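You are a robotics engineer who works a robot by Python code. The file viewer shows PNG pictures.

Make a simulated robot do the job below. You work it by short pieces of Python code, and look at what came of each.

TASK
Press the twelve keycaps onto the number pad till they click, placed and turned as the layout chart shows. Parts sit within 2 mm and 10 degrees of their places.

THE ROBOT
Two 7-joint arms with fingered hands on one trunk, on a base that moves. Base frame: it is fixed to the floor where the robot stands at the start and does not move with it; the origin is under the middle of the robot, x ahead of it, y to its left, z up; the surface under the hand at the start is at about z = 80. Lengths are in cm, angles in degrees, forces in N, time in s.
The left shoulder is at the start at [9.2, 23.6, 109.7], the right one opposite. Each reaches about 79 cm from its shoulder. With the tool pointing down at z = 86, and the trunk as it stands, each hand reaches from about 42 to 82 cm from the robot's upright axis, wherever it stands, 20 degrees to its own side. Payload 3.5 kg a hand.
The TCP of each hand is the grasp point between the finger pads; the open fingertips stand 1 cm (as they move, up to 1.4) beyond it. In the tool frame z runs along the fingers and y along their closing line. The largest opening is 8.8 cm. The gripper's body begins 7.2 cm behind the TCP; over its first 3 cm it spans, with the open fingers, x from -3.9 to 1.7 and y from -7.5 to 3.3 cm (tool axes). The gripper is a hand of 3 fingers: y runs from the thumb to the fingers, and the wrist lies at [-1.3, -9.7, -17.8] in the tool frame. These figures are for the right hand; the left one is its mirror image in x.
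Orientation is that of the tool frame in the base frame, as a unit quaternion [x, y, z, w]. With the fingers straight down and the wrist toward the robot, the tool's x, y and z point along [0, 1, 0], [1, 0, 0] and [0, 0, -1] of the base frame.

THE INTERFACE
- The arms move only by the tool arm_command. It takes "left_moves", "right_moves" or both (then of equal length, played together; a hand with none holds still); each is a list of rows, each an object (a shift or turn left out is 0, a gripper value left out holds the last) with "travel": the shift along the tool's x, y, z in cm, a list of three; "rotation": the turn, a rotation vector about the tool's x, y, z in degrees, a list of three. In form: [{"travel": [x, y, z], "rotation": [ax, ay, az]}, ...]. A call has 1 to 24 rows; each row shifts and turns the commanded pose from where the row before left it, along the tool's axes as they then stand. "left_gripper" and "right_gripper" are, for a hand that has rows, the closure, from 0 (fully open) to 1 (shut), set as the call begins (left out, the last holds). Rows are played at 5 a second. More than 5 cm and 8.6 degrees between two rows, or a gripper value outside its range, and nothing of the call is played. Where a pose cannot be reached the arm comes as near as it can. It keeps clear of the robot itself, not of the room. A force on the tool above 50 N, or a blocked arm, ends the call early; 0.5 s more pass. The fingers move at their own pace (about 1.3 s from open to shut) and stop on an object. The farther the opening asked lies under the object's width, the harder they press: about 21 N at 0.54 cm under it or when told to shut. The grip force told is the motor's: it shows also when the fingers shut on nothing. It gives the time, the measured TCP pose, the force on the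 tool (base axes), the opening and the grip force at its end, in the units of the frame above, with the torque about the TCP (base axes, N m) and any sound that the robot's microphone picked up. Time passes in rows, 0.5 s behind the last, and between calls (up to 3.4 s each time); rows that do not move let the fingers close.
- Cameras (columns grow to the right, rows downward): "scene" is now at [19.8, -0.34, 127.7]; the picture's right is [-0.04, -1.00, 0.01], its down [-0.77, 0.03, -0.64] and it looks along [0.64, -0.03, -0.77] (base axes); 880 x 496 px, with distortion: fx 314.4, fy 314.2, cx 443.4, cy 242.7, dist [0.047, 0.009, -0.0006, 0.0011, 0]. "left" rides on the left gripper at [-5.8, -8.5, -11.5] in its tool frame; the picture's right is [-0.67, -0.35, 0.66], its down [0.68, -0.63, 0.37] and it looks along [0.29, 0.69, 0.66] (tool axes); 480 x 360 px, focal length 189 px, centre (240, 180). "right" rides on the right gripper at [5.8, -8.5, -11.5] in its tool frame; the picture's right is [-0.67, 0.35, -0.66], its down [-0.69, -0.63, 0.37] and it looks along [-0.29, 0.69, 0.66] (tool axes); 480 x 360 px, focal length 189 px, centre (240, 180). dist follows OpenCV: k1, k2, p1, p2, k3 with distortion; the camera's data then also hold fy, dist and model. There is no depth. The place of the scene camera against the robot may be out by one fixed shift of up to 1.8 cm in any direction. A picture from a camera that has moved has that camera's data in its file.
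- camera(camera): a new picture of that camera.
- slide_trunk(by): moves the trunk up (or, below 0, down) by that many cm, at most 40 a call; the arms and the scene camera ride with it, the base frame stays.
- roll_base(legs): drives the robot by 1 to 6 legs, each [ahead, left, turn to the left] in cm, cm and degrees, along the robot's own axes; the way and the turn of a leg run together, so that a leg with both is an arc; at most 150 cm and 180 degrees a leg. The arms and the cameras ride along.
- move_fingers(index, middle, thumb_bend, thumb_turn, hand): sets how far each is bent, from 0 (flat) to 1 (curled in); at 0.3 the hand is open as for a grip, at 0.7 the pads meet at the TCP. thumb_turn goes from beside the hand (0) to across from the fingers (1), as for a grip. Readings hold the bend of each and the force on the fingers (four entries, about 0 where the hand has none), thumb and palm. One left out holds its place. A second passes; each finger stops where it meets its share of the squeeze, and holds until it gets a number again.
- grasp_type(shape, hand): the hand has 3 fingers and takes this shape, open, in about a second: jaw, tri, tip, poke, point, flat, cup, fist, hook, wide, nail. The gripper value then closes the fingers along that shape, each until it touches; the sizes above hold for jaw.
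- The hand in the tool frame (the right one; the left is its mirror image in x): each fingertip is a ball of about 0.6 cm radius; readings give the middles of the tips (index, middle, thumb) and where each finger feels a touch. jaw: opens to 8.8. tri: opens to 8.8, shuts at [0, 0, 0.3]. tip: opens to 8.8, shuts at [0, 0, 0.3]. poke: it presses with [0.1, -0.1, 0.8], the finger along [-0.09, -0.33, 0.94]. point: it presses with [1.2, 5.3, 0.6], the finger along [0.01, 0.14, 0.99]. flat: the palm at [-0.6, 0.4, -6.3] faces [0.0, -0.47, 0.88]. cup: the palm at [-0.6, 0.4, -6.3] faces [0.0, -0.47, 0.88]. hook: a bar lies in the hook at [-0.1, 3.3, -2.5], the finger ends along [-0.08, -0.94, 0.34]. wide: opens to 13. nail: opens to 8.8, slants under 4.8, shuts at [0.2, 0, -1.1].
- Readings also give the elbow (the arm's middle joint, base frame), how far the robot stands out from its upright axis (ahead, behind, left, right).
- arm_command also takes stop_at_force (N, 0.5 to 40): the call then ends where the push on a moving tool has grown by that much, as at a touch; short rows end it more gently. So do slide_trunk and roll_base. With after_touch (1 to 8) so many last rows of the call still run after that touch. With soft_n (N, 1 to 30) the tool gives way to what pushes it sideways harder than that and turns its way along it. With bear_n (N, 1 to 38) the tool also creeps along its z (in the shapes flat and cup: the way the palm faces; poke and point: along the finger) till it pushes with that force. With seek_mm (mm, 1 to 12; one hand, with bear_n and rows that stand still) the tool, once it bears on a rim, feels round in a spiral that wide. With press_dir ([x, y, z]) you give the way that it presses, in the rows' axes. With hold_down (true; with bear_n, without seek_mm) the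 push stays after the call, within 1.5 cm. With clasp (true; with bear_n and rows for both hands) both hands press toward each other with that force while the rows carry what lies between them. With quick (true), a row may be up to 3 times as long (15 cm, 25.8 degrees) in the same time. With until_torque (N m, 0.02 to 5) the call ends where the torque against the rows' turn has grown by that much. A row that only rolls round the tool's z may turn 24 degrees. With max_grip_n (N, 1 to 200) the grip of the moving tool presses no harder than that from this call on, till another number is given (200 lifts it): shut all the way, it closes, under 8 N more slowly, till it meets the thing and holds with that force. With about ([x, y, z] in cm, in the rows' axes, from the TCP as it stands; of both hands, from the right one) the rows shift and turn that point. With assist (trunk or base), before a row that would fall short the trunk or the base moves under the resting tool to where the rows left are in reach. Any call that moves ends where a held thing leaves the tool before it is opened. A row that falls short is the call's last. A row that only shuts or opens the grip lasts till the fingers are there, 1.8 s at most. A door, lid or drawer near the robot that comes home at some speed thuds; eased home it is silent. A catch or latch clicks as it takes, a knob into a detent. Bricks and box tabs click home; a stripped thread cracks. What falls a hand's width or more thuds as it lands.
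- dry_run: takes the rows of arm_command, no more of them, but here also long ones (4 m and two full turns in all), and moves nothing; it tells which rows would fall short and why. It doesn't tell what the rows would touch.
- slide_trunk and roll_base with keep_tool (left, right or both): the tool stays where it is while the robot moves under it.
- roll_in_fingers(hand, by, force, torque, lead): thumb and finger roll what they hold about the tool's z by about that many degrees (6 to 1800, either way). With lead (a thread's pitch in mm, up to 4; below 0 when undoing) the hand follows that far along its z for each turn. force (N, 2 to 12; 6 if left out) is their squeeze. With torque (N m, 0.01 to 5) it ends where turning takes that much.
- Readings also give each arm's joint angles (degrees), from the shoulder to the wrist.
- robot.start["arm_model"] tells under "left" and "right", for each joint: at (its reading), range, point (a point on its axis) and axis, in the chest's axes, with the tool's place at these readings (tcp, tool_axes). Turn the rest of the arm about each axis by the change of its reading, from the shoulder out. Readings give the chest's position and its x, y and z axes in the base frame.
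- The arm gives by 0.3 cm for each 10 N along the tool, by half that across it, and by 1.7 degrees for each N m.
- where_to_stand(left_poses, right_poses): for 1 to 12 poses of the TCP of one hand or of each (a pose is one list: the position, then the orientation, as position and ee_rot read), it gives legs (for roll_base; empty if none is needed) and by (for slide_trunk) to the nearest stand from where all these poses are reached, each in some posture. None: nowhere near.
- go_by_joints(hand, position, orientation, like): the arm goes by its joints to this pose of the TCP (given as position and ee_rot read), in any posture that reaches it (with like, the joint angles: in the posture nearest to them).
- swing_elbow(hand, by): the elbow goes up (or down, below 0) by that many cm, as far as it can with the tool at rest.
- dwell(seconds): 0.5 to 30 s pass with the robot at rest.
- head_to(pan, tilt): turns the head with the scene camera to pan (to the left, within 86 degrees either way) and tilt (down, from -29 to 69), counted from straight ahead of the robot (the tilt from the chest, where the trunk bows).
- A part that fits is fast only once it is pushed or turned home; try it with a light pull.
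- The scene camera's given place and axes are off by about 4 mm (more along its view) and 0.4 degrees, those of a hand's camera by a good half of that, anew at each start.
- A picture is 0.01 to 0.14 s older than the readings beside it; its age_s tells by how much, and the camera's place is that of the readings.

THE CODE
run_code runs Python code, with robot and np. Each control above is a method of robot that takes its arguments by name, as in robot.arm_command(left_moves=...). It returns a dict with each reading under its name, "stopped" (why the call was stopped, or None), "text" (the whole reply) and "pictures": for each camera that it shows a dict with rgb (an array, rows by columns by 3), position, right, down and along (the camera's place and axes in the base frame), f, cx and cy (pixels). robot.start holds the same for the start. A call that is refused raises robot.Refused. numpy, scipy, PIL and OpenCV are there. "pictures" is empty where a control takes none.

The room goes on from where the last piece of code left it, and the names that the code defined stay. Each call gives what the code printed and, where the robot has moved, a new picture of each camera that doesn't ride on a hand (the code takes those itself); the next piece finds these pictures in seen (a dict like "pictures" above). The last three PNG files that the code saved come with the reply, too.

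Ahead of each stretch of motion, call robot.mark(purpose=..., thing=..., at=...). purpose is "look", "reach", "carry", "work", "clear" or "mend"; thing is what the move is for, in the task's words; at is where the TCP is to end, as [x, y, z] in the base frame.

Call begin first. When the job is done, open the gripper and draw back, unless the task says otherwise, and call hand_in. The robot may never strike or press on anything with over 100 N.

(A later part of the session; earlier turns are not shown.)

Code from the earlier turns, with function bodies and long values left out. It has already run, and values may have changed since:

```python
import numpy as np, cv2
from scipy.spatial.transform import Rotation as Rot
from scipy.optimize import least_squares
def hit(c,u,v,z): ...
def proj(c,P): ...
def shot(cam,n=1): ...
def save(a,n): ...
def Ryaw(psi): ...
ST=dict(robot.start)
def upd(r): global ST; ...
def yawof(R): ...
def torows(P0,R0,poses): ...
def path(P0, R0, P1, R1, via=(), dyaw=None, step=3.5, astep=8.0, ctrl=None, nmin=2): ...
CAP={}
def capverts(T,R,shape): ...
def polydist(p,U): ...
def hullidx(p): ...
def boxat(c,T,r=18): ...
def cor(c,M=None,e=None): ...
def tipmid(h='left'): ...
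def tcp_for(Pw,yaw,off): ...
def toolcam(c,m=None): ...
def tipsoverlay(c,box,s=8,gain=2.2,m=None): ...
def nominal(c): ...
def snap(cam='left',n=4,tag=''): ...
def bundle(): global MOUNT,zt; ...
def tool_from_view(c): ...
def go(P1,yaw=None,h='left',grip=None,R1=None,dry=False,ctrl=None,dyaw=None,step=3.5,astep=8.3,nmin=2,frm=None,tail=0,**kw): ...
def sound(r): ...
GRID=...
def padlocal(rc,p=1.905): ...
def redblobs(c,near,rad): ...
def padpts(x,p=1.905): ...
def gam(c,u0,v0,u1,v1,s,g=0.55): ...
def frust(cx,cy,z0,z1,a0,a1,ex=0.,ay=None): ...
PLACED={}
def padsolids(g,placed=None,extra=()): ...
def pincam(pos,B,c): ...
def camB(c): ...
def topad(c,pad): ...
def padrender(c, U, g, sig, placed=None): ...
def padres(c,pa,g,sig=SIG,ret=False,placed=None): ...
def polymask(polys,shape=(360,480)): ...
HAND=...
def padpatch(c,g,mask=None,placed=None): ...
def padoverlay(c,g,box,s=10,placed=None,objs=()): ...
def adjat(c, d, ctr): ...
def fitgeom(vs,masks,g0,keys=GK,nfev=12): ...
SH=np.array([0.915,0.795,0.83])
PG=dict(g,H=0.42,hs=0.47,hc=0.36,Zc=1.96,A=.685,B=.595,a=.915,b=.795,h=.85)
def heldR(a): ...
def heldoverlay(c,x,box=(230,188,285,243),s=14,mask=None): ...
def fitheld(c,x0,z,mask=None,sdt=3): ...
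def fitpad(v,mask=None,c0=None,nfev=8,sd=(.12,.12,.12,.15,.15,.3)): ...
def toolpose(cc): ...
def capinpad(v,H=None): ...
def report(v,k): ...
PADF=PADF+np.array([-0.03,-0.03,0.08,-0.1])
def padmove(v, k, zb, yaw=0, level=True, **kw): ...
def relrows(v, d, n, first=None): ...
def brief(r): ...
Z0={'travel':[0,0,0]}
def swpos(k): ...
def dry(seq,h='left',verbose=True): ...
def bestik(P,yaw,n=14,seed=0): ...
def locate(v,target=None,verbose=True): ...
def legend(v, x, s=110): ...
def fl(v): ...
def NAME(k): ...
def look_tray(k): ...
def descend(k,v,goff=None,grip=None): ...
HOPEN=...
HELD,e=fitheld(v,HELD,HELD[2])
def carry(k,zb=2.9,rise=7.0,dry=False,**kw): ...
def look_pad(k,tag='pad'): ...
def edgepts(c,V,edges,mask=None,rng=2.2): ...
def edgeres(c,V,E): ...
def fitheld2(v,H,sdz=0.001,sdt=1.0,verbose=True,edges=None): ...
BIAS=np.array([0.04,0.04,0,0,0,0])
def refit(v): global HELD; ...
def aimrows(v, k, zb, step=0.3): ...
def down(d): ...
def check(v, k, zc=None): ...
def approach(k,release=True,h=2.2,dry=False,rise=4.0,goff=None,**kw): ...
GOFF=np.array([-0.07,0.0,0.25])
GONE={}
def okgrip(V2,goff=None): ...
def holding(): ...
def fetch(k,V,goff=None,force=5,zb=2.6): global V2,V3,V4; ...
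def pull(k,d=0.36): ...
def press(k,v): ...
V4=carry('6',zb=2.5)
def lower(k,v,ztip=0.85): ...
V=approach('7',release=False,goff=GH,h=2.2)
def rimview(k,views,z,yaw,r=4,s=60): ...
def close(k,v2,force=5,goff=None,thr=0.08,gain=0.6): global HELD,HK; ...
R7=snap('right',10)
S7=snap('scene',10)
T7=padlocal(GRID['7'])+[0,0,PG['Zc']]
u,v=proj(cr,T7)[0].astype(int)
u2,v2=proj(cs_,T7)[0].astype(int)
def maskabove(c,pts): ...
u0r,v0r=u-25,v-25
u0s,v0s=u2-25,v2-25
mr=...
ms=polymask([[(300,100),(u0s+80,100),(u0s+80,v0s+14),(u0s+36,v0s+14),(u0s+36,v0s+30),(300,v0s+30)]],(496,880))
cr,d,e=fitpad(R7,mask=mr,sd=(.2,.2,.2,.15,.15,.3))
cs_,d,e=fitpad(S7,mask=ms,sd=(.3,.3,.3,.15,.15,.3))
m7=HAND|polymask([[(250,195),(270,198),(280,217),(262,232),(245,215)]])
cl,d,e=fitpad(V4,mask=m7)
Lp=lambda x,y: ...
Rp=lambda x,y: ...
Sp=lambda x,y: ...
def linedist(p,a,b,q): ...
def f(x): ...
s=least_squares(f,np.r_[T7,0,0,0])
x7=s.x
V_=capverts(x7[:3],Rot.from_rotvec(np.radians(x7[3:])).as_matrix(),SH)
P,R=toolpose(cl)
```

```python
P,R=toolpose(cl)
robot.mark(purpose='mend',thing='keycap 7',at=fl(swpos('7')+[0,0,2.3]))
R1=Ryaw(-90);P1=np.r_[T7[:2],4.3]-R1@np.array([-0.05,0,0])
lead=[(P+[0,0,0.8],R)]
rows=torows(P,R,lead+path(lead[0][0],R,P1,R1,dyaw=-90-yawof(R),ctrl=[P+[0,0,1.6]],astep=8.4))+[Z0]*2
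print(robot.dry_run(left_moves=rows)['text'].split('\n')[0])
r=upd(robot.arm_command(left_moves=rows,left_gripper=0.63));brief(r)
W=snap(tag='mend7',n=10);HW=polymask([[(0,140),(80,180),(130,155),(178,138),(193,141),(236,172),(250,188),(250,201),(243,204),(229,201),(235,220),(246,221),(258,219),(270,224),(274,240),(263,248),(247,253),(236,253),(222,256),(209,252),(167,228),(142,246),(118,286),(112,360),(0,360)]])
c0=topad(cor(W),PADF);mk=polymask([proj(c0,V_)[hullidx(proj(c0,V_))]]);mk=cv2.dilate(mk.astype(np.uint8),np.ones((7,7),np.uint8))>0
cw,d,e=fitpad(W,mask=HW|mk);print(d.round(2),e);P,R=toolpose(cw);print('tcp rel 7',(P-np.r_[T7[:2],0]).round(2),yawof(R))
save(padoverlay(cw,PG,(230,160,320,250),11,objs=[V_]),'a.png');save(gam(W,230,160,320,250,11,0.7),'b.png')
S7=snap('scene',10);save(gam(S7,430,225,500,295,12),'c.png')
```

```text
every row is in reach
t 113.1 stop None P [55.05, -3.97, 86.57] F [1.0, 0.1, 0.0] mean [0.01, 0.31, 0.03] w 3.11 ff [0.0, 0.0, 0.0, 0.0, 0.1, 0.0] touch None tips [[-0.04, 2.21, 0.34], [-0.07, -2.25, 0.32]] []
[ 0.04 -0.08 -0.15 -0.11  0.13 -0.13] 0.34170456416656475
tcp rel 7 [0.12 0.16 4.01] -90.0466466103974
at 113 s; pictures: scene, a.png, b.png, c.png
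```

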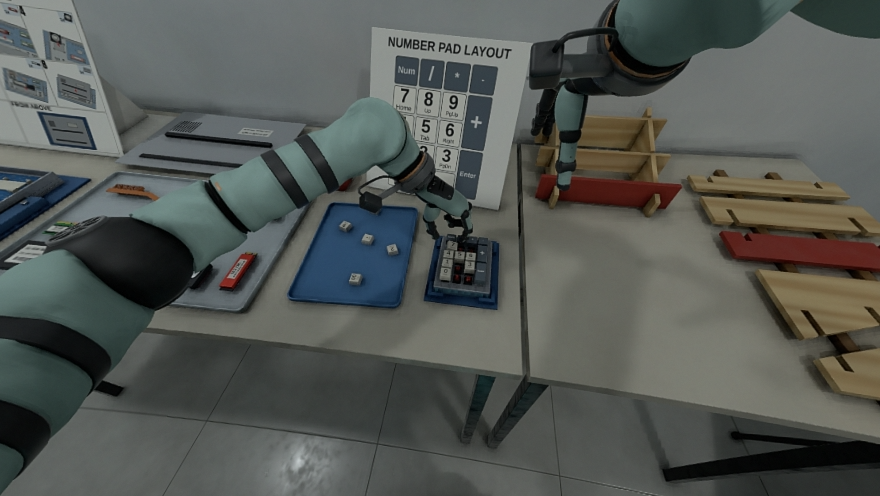

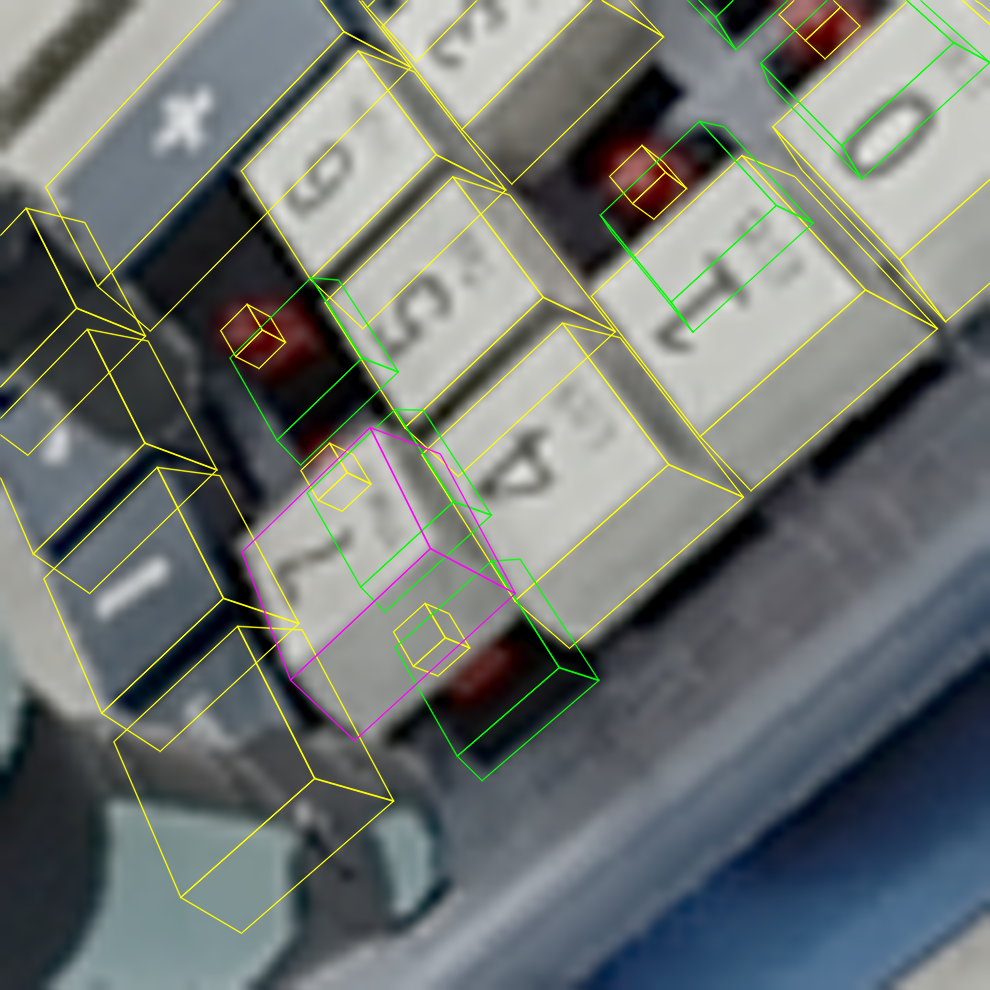

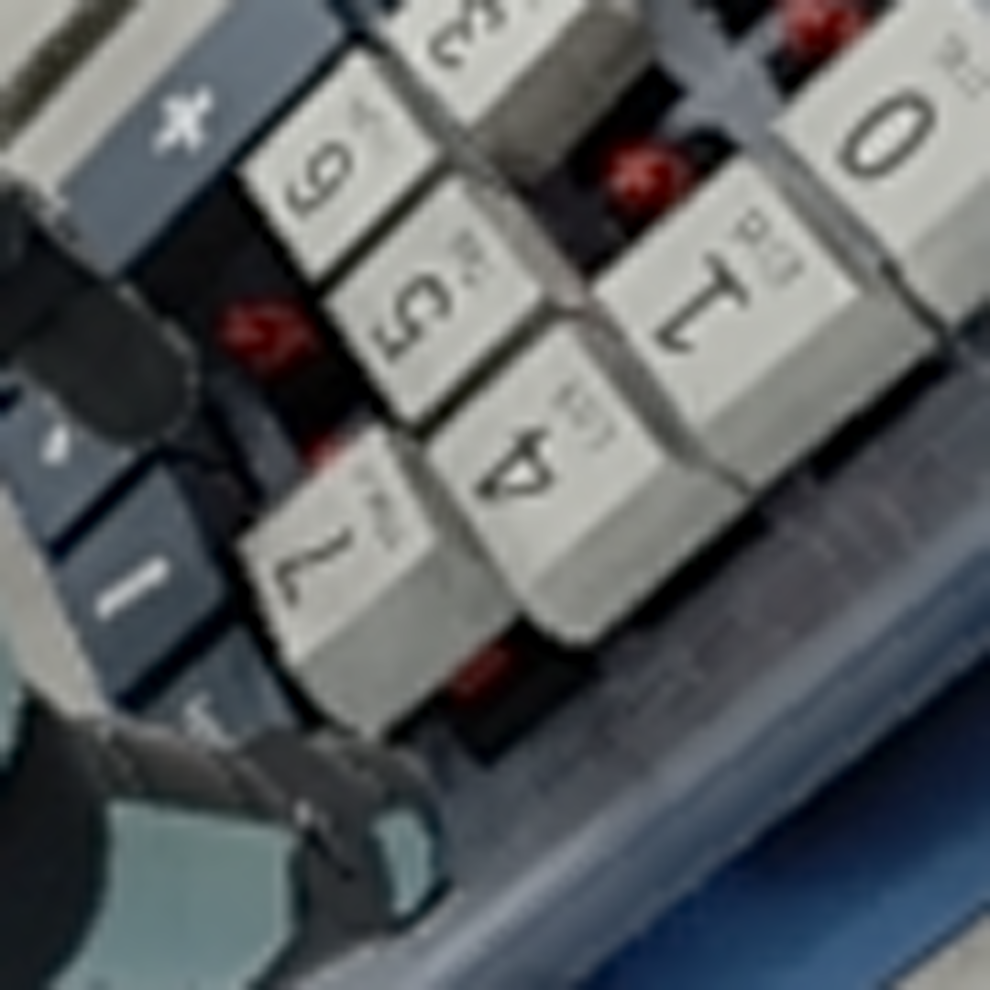

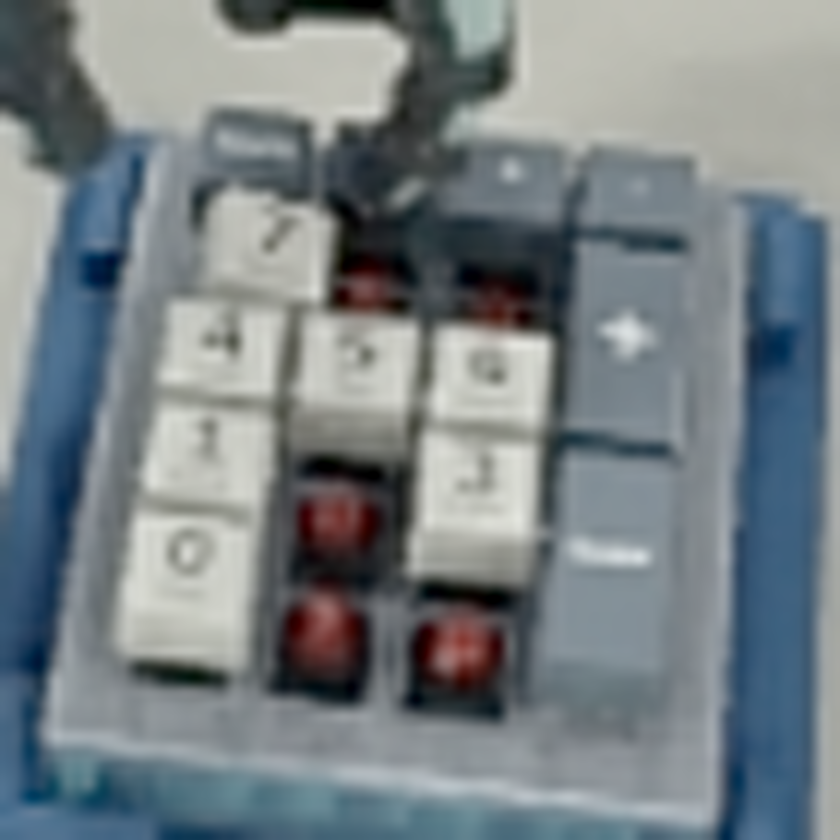

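```python
P1=np.r_[T7[:2],2.35]+[0,0,0]-R1@np.array([-0.05,0,0])
r=go(P1,R1=R1,frm=(P,R),ctrl=[np.r_[P1[:2],P[2]-.2],P1+[0,0,.6]],step=0.5,tail=3,stop_at_force=4);brief(r)
W2=snap(tag='mend7b',n=10);c0=topad(cor(W2),PADF);mk=polymask([proj(c0,V_)[hullidx(proj(c0,V_))]]);mk=cv2.dilate(mk.astype(np.uint8),np.ones((7,7),np.uint8))>0
cw,d,e=fitpad(W2,mask=HW|mk);print(d.round(2),e);P,R=toolpose(cw);print('tcp rel 7',(P-np.r_[T7[:2],0]).round(2),yawof(R))
save(padoverlay(cw,PG,(215,160,305,250),11,objs=[V_]),'a.png')
S7=snap('scene',10);save(gam(S7,430,225,500,295,12),'c.png')
```

```text
t 114.8 stop None P [54.64, -4.26, 85.03] F [0.7, -0.1, 0.0] mean [-0.13, 0.23, -0.16] w 3.11 ff [0.1, 0.0, 0.1, 0.0, 0.0, 0.1] touch None tips [[-0.04, 2.21, 0.34], [-0.07, -2.25, 0.32]] []
[ 0.1   0.02 -0.08 -0.07  0.03 -0.04] 0.3407336246728884
tcp rel 7 [-0.16 -0.01  2.47] -90.0440023332429
at 115 s; pictures: scene, a.png, c.png
```

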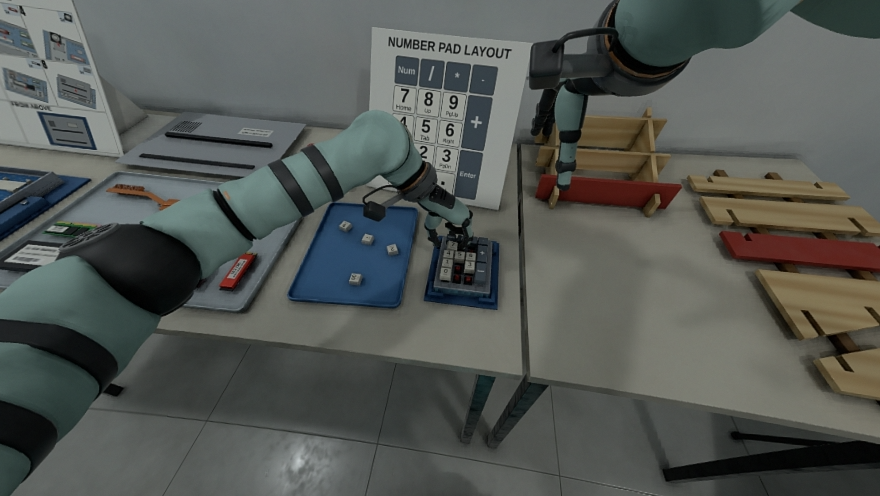

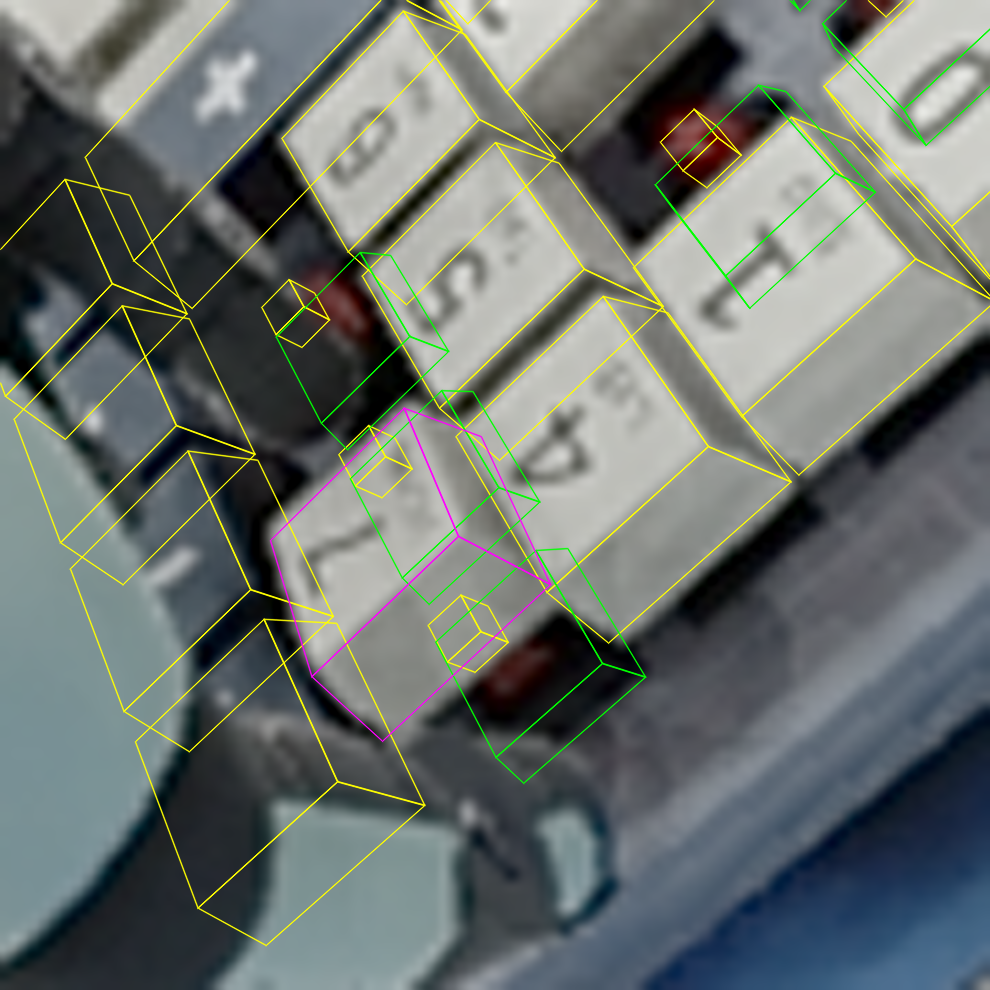

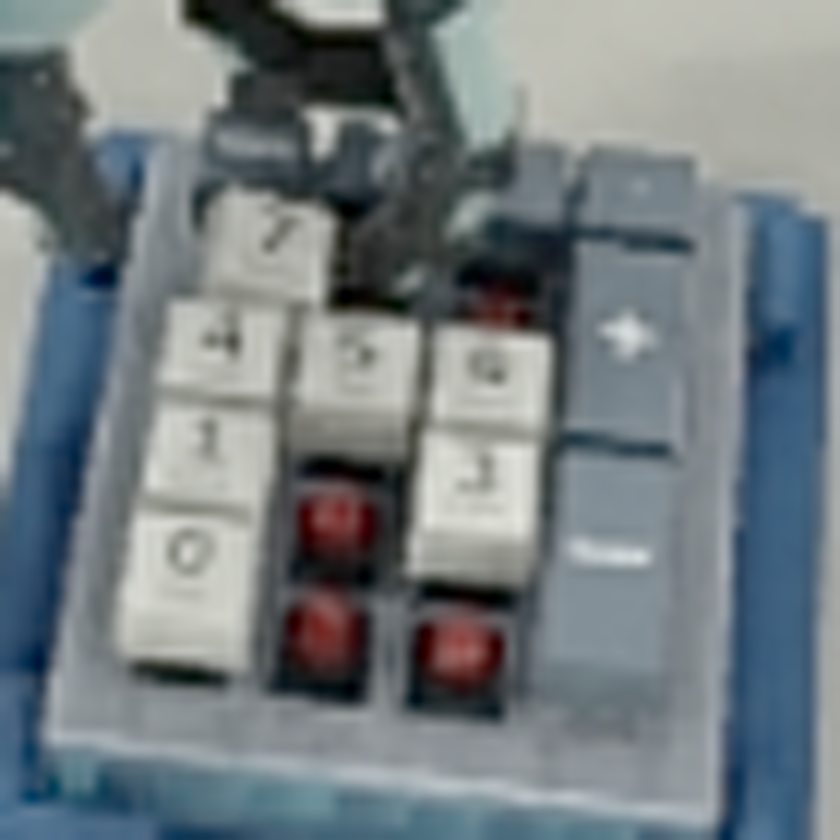

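```python
r=upd(robot.arm_command(left_moves=[{'travel':[0.15,0,0.12]}]+[Z0]*4,left_gripper=0.78,max_grip_n=2.5));brief(r)
W3=snap(tag='mend7c',n=10);cw,d,e=fitpad(W3,mask=HW|HAND|HOPEN|mk);print(d.round(2),e);P,R=toolpose(cw);print('tcp rel 7',(P-np.r_[T7[:2],0]).round(2),yawof(R))
save(padoverlay(cw,PG,(215,160,305,250),11,placed=dict(PLACED,**{'7':1})),'a.png');save(gam(W3,215,160,305,250,11,0.7),'b.png')
S7=snap('scene',10);save(gam(S7,430,225,500,295,12),'c.png')
```

```text
t 115.9 stop None P [54.79, -4.25, 84.9] F [0.0, 0.6, 0.0] mean [0.06, -0.16, 0.14] w 1.89 ff [0.0, 0.1, 0.0, 0.1, 0.2, 0.0] touch None tips [[0.02, 1.38, 0.3], [-0.01, -1.61, 0.19]] []
[ 0.15 -0.11 -0.1  -0.12  0.05 -0.04] 0.3444165383611525
tcp rel 7 [ 0.01 -0.1   2.35] -90.03077509796906
at 116 s; pictures: scene, a.png, b.png, c.png
```

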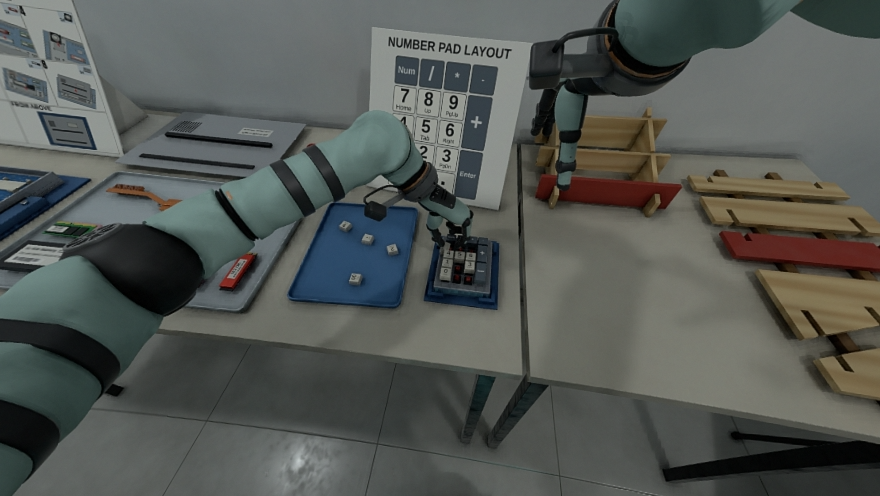

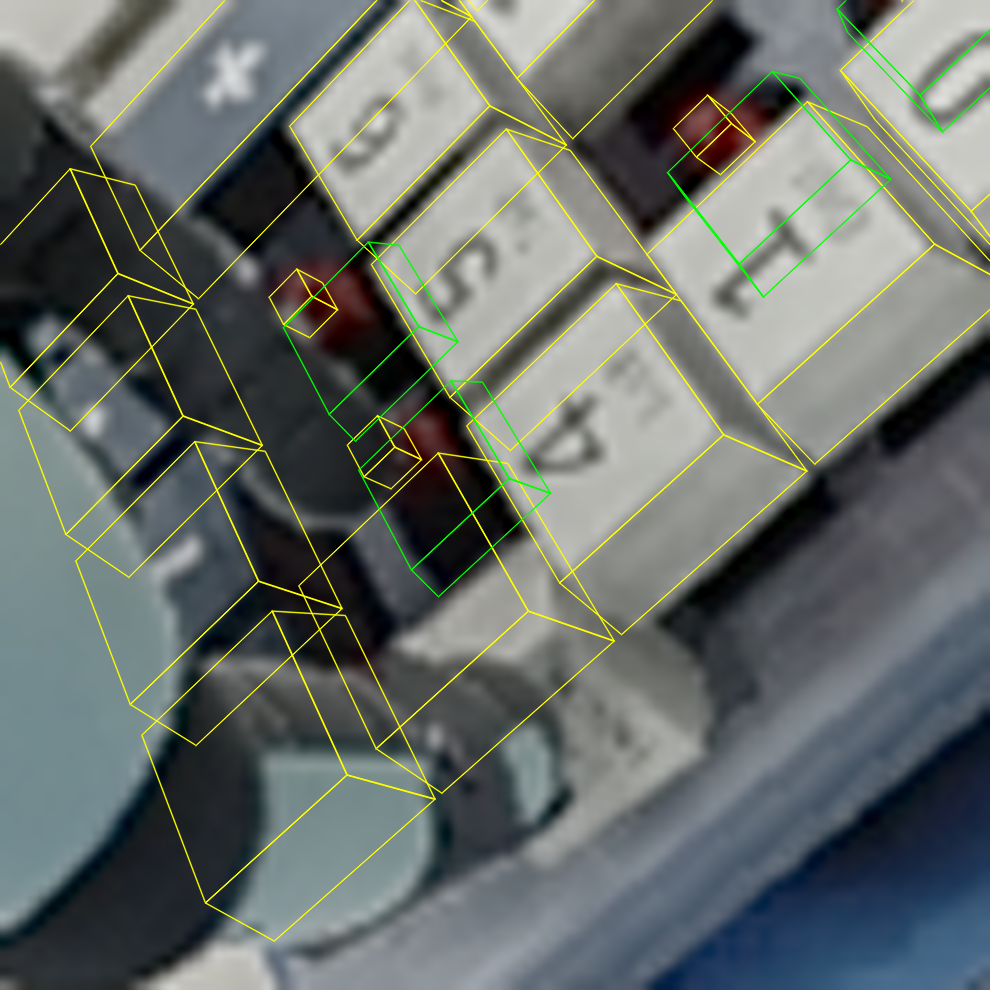

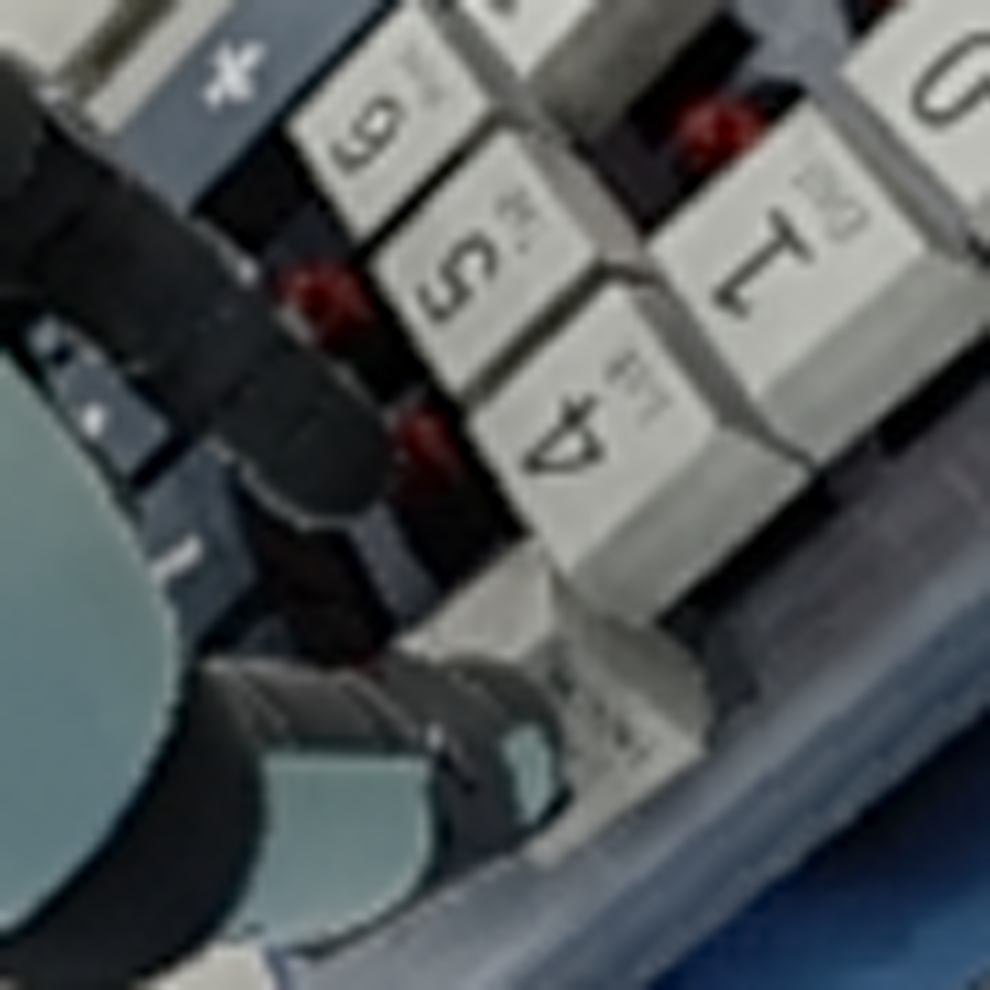

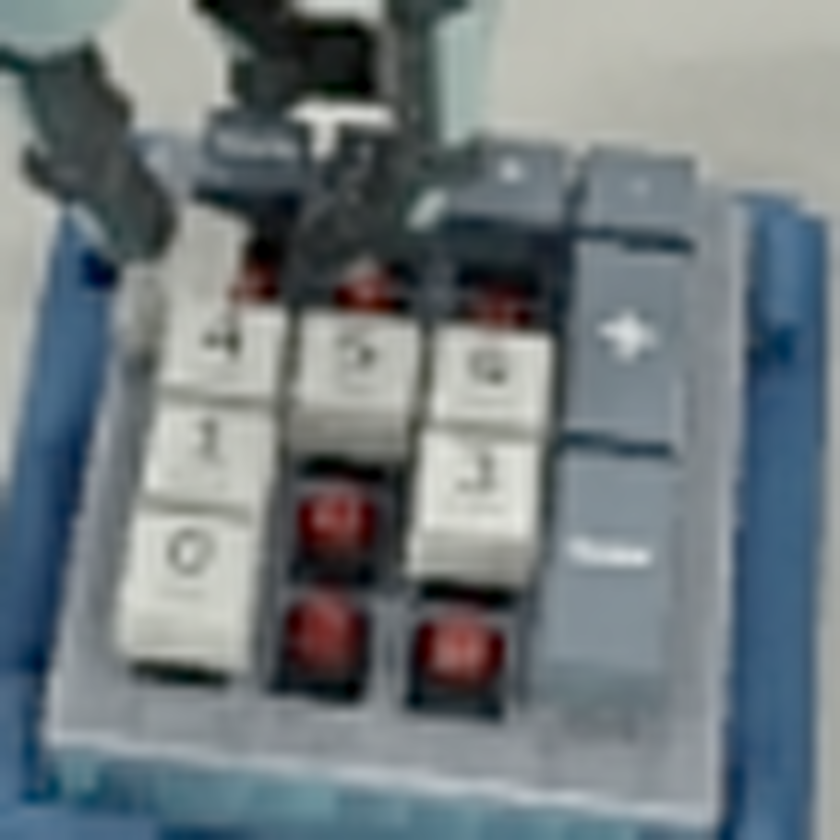

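```python
print(ST['text'].split('head pan')[1])
R7=snap('right',10)
save(gam(W3,240,195,295,250,18,0.6),'a.png')
cr=topad(cor(R7),PADF);u,v=proj(cr,T7)[0].astype(int);u0r,v0r=u-30,v-30
save(np.hstack([gam(R7,u0r,v0r,u0r+55,v0r+55,16),gam(S7,430,230,465,265,16*55/35)[:880,:880]]),'b.png')
```

```text
, tilt: [-2.4, 38.4]
at 116 s; pictures: a.png, b.png
```

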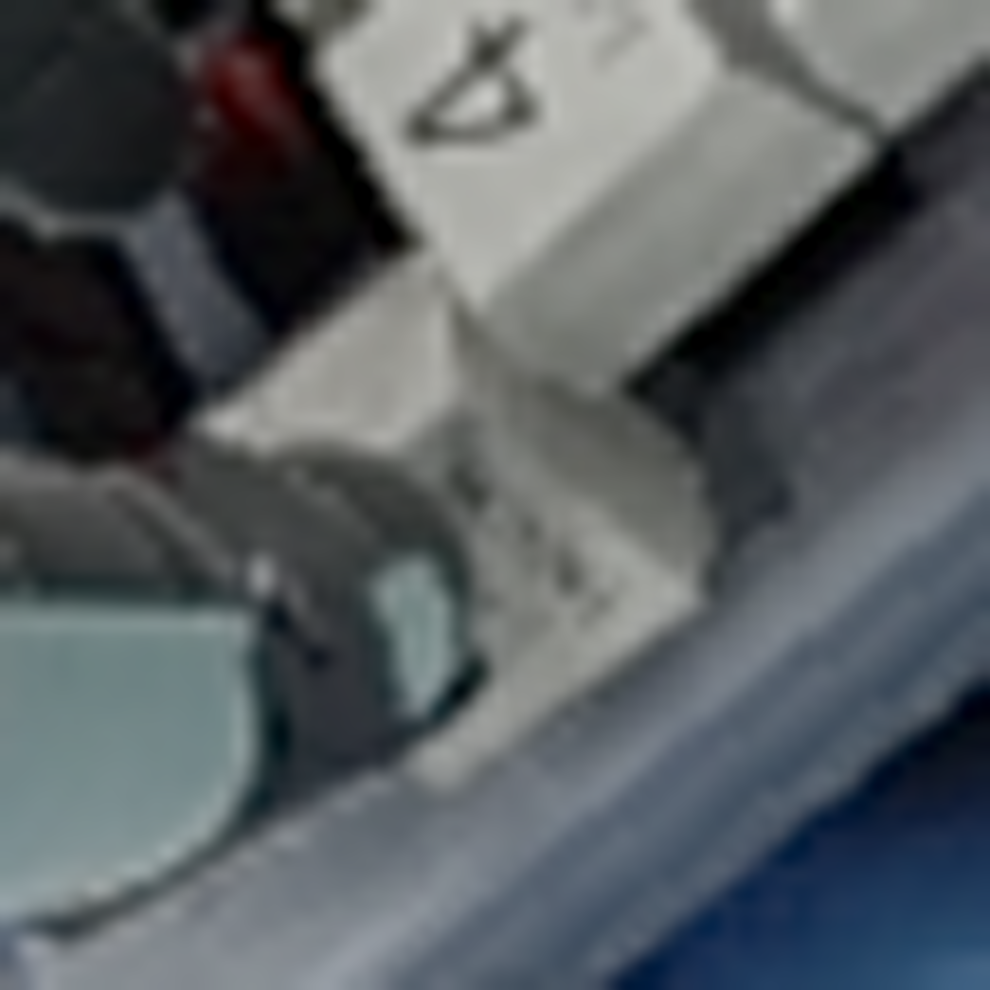

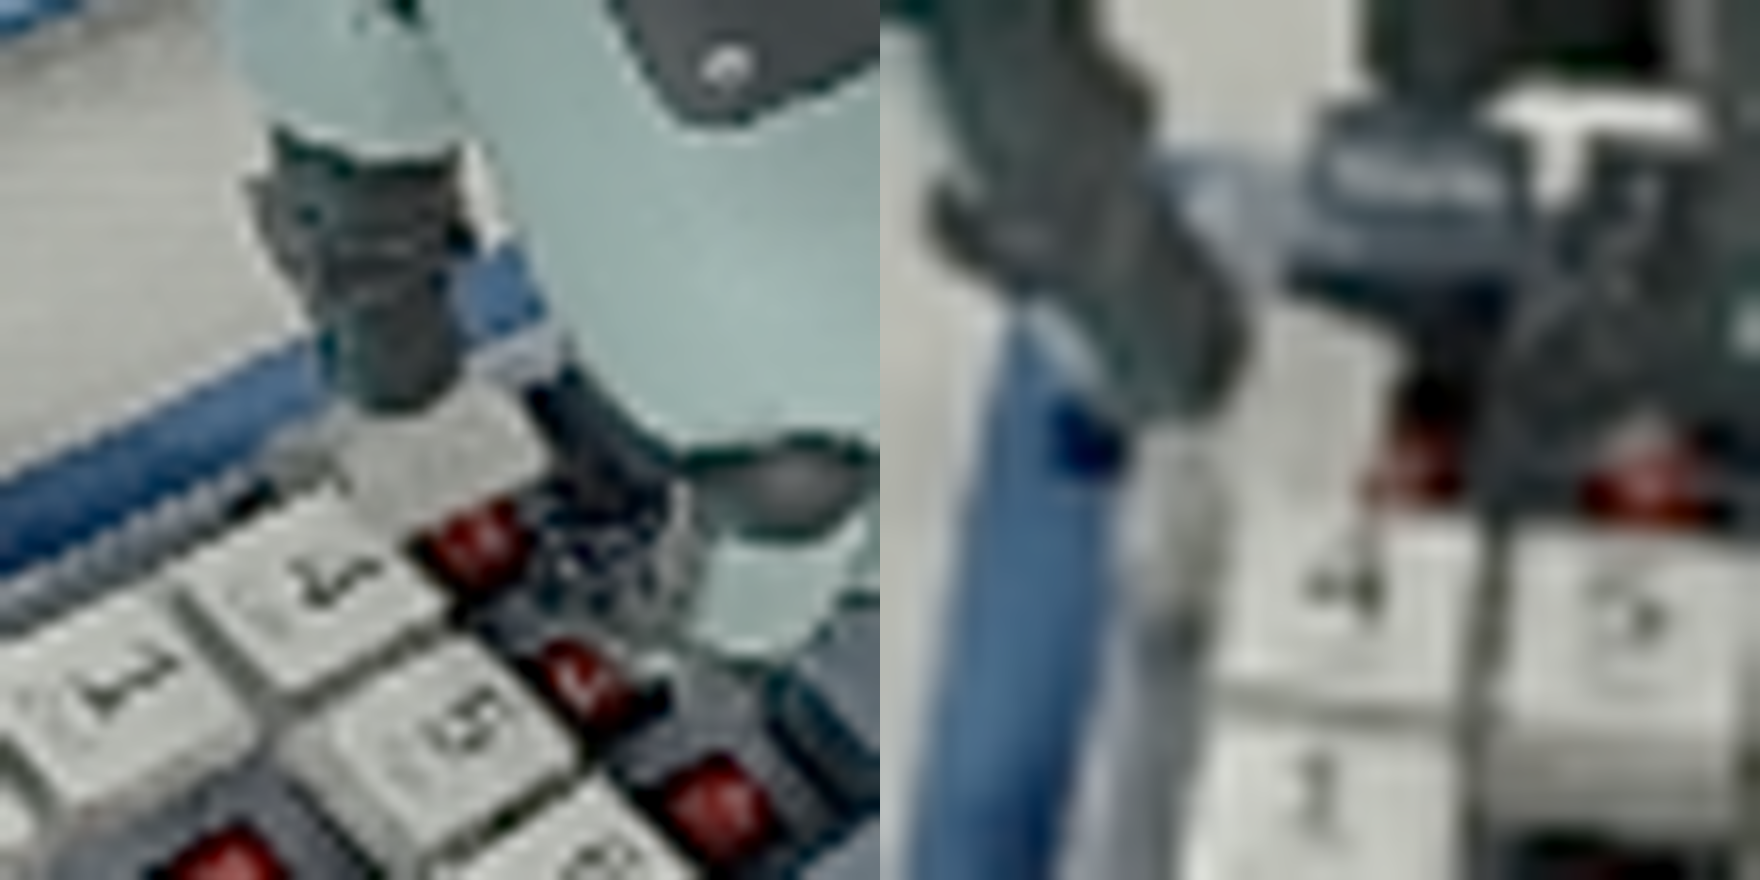

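```python
mr=polymask([[(0,0),(200,0),(200,v0r+38),(u0r+42,v0r+44),(u0r+24,v0r+33),(u0r+15,v0r+28),(0,v0r+28)]])
cr,d,e=fitpad(R7,mask=mr,sd=(.2,.2,.2,.15,.15,.3));print(d.round(2),e)
Lp=lambda x,y:np.array([240+x/18,195+y/18]);Rp=lambda x,y:np.array([u0r+x/16,v0r+y/16])
def f(x):
    V_=capverts(x[:3],Rot.from_rotvec(np.radians(x[3:])).as_matrix(),SH);pl,pr=proj(cw,V_),proj(cr,V_)
    return np.r_[(pl[1]-Lp(705,595))/.4,(pl[0]-Lp(440,800))/.5,(pl[2]-Lp(462,398))/.5,(pl[6]-Lp(432,245))/.5,(pl[7]-Lp(190,425))/.5,(pl[5]-Lp(705,450))/.9,
       (pr[7]-Rp(553,462))/.4,(pr[3]-Rp(490,380))/.5,linedist(pr,7,6,Rp(430,525))/.4]
s=least_squares(f,np.r_[T7[0],T7[1]+1.4,1.0,-55,0,0]);x7=s.x;O7=np.r_[T7[:2],0];print('top centre',(x7[:3]-O7).round(2),'rot',x7[3:].round(1),s.fun.round(1),np.sqrt(np.diag(np.linalg.inv(s.jac.T@s.jac))).round(2))
R7c=Rot.from_rotvec(np.radians(x7[3:])).as_matrix();V_=capverts(x7[:3],R7c,SH);print((V_-O7).round(2),'centre',(V_.mean(0)-O7).round(2));print(R7c.round(2))
save(padoverlay(cw,PG,(240,195,295,250),18,objs=[V_]),'a.png')
save(padoverlay(cr,PG,(u0r,v0r,u0r+55,v0r+55),16,objs=[V_]),'b.png')
for q in ((500,850),(750,600),(900,455)):print((hit(cw,*Lp(*q),0)-O7).round(2))
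```

```text
[-0.04 -0.02 -0.14 -0.    0.11 -0.24] 0.2974573367996032
top centre [-0.08  1.23  1.16] rot [-62.2   5.6  -5.3] [-0.2  0.2  0.2 -2.8 -0.7 -1.   2.1 -0.4 -2.7  3.7  1.1  1.5 -1.   0.8
  1.   2.2 -1.8] [0.03 0.03 0.06 1.84 1.84 0.93]
[[ 0.73  1.5   0.43]
 [-0.85  1.7   0.48]
 [-0.89  0.96  1.89]
 [ 0.69  0.77  1.84]
 [ 0.75  0.82 -0.06]
 [-1.07  1.04 -0.  ]
 [-1.12  0.19  1.62]
 [ 0.7  -0.03  1.56]] centre [-0.13  0.87  0.97]
[[ 0.99  0.03  0.12]
 [-0.12  0.46  0.88]
 [-0.03 -0.89  0.46]]
[0.85 1.75 0.  ]
[-0.85  1.6   0.  ]
[-1.82  1.54  0.  ]
at 116 s; pictures: a.png, b.png
```

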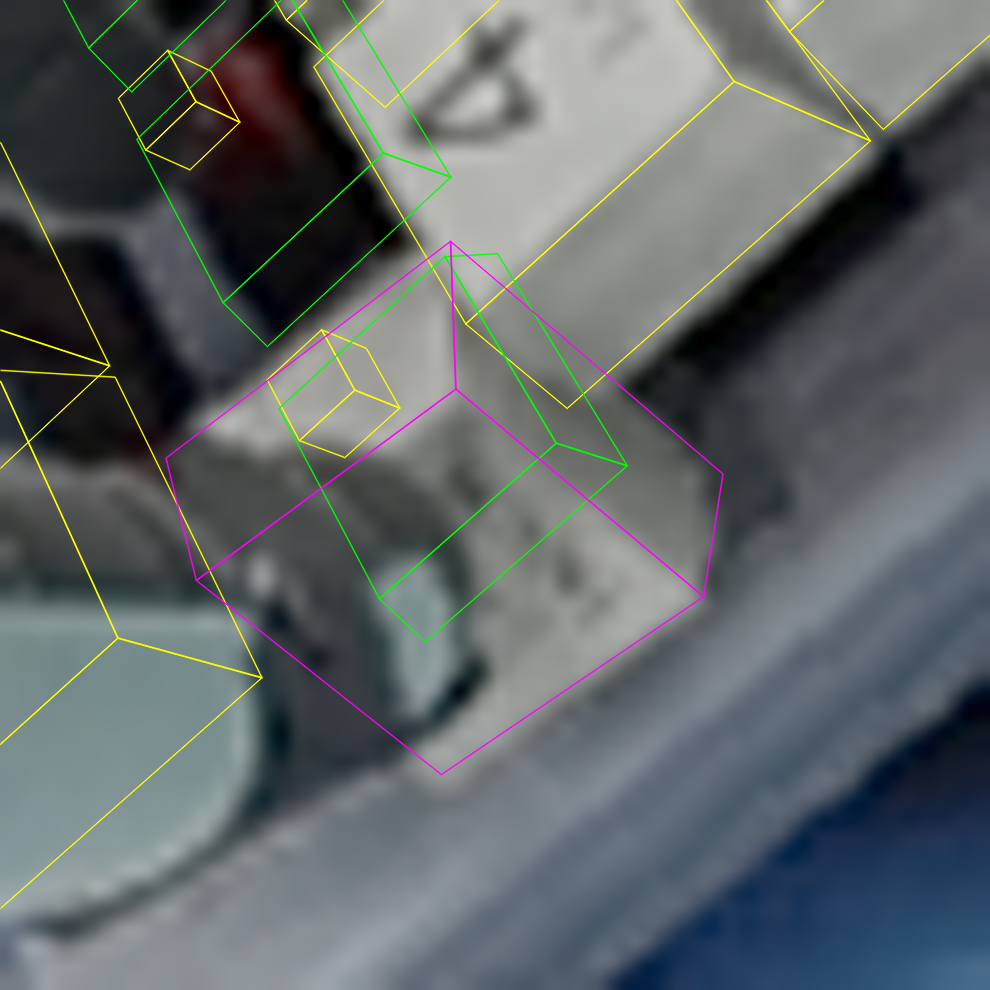

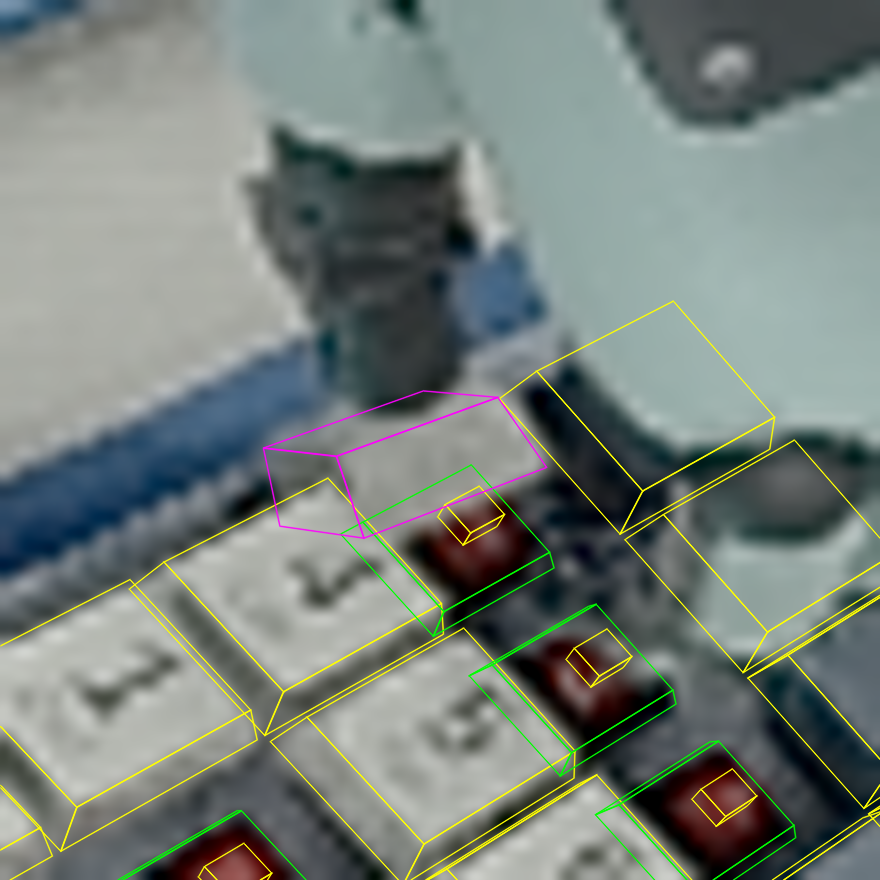

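```python
robot.mark(purpose='mend',thing='keycap 7',at=fl(swpos('7')+[0,0,5]))
r=upd(robot.arm_command(left_moves=[down(-0.3),down(-0.7),down(-1.0),down(-0.6),Z0],left_gripper=0.70));brief(r)
W4=snap(tag='mend7d',n=10);c0=topad(cor(W4),PADF);mk=polymask([proj(c0,V_)[hullidx(proj(c0,V_))]]);mk=cv2.dilate(mk.astype(np.uint8),np.ones((11,11),np.uint8))>0
cw,d,e=fitpad(W4,mask=HW|HOPEN|mk);print(d.round(2),e);P,R=toolpose(cw);print('tcp rel 7',(P-O7).round(2),yawof(R))
bx=boxat(cw,V_.mean(0),28);print(bx)
save(np.hstack([padoverlay(cw,PG,bx,16,objs=[V_]),gam(W4,*bx,16,0.6)]),'a.png')
S7=snap('scene',10);R7=snap('right',10);save(np.hstack([gam(R7,u0r,v0r,u0r+55,v0r+55,16),gam(S7,430,230,465,265,16*55/35)[:880,:880]]),'b.png')
```

```text
t 117.1 stop None P [54.93, -4.23, 87.53] F [-0.9, -0.6, 0.0] mean None w 2.55 ff [0.1, 0.0, 0.0, 0.1, 0.0, 0.0] touch None tips [[-0.13, 1.92, 0.36], [-0.05, -1.99, 0.33]] []
[ 0.11 -0.03 -0.16 -0.17  0.12 -0.15] 0.34911410953458477
tcp rel 7 [0.03 0.01 4.86] -90.11001522923699
(252, 200, 308, 256)
at 117 s; pictures: scene, a.png, b.png
```

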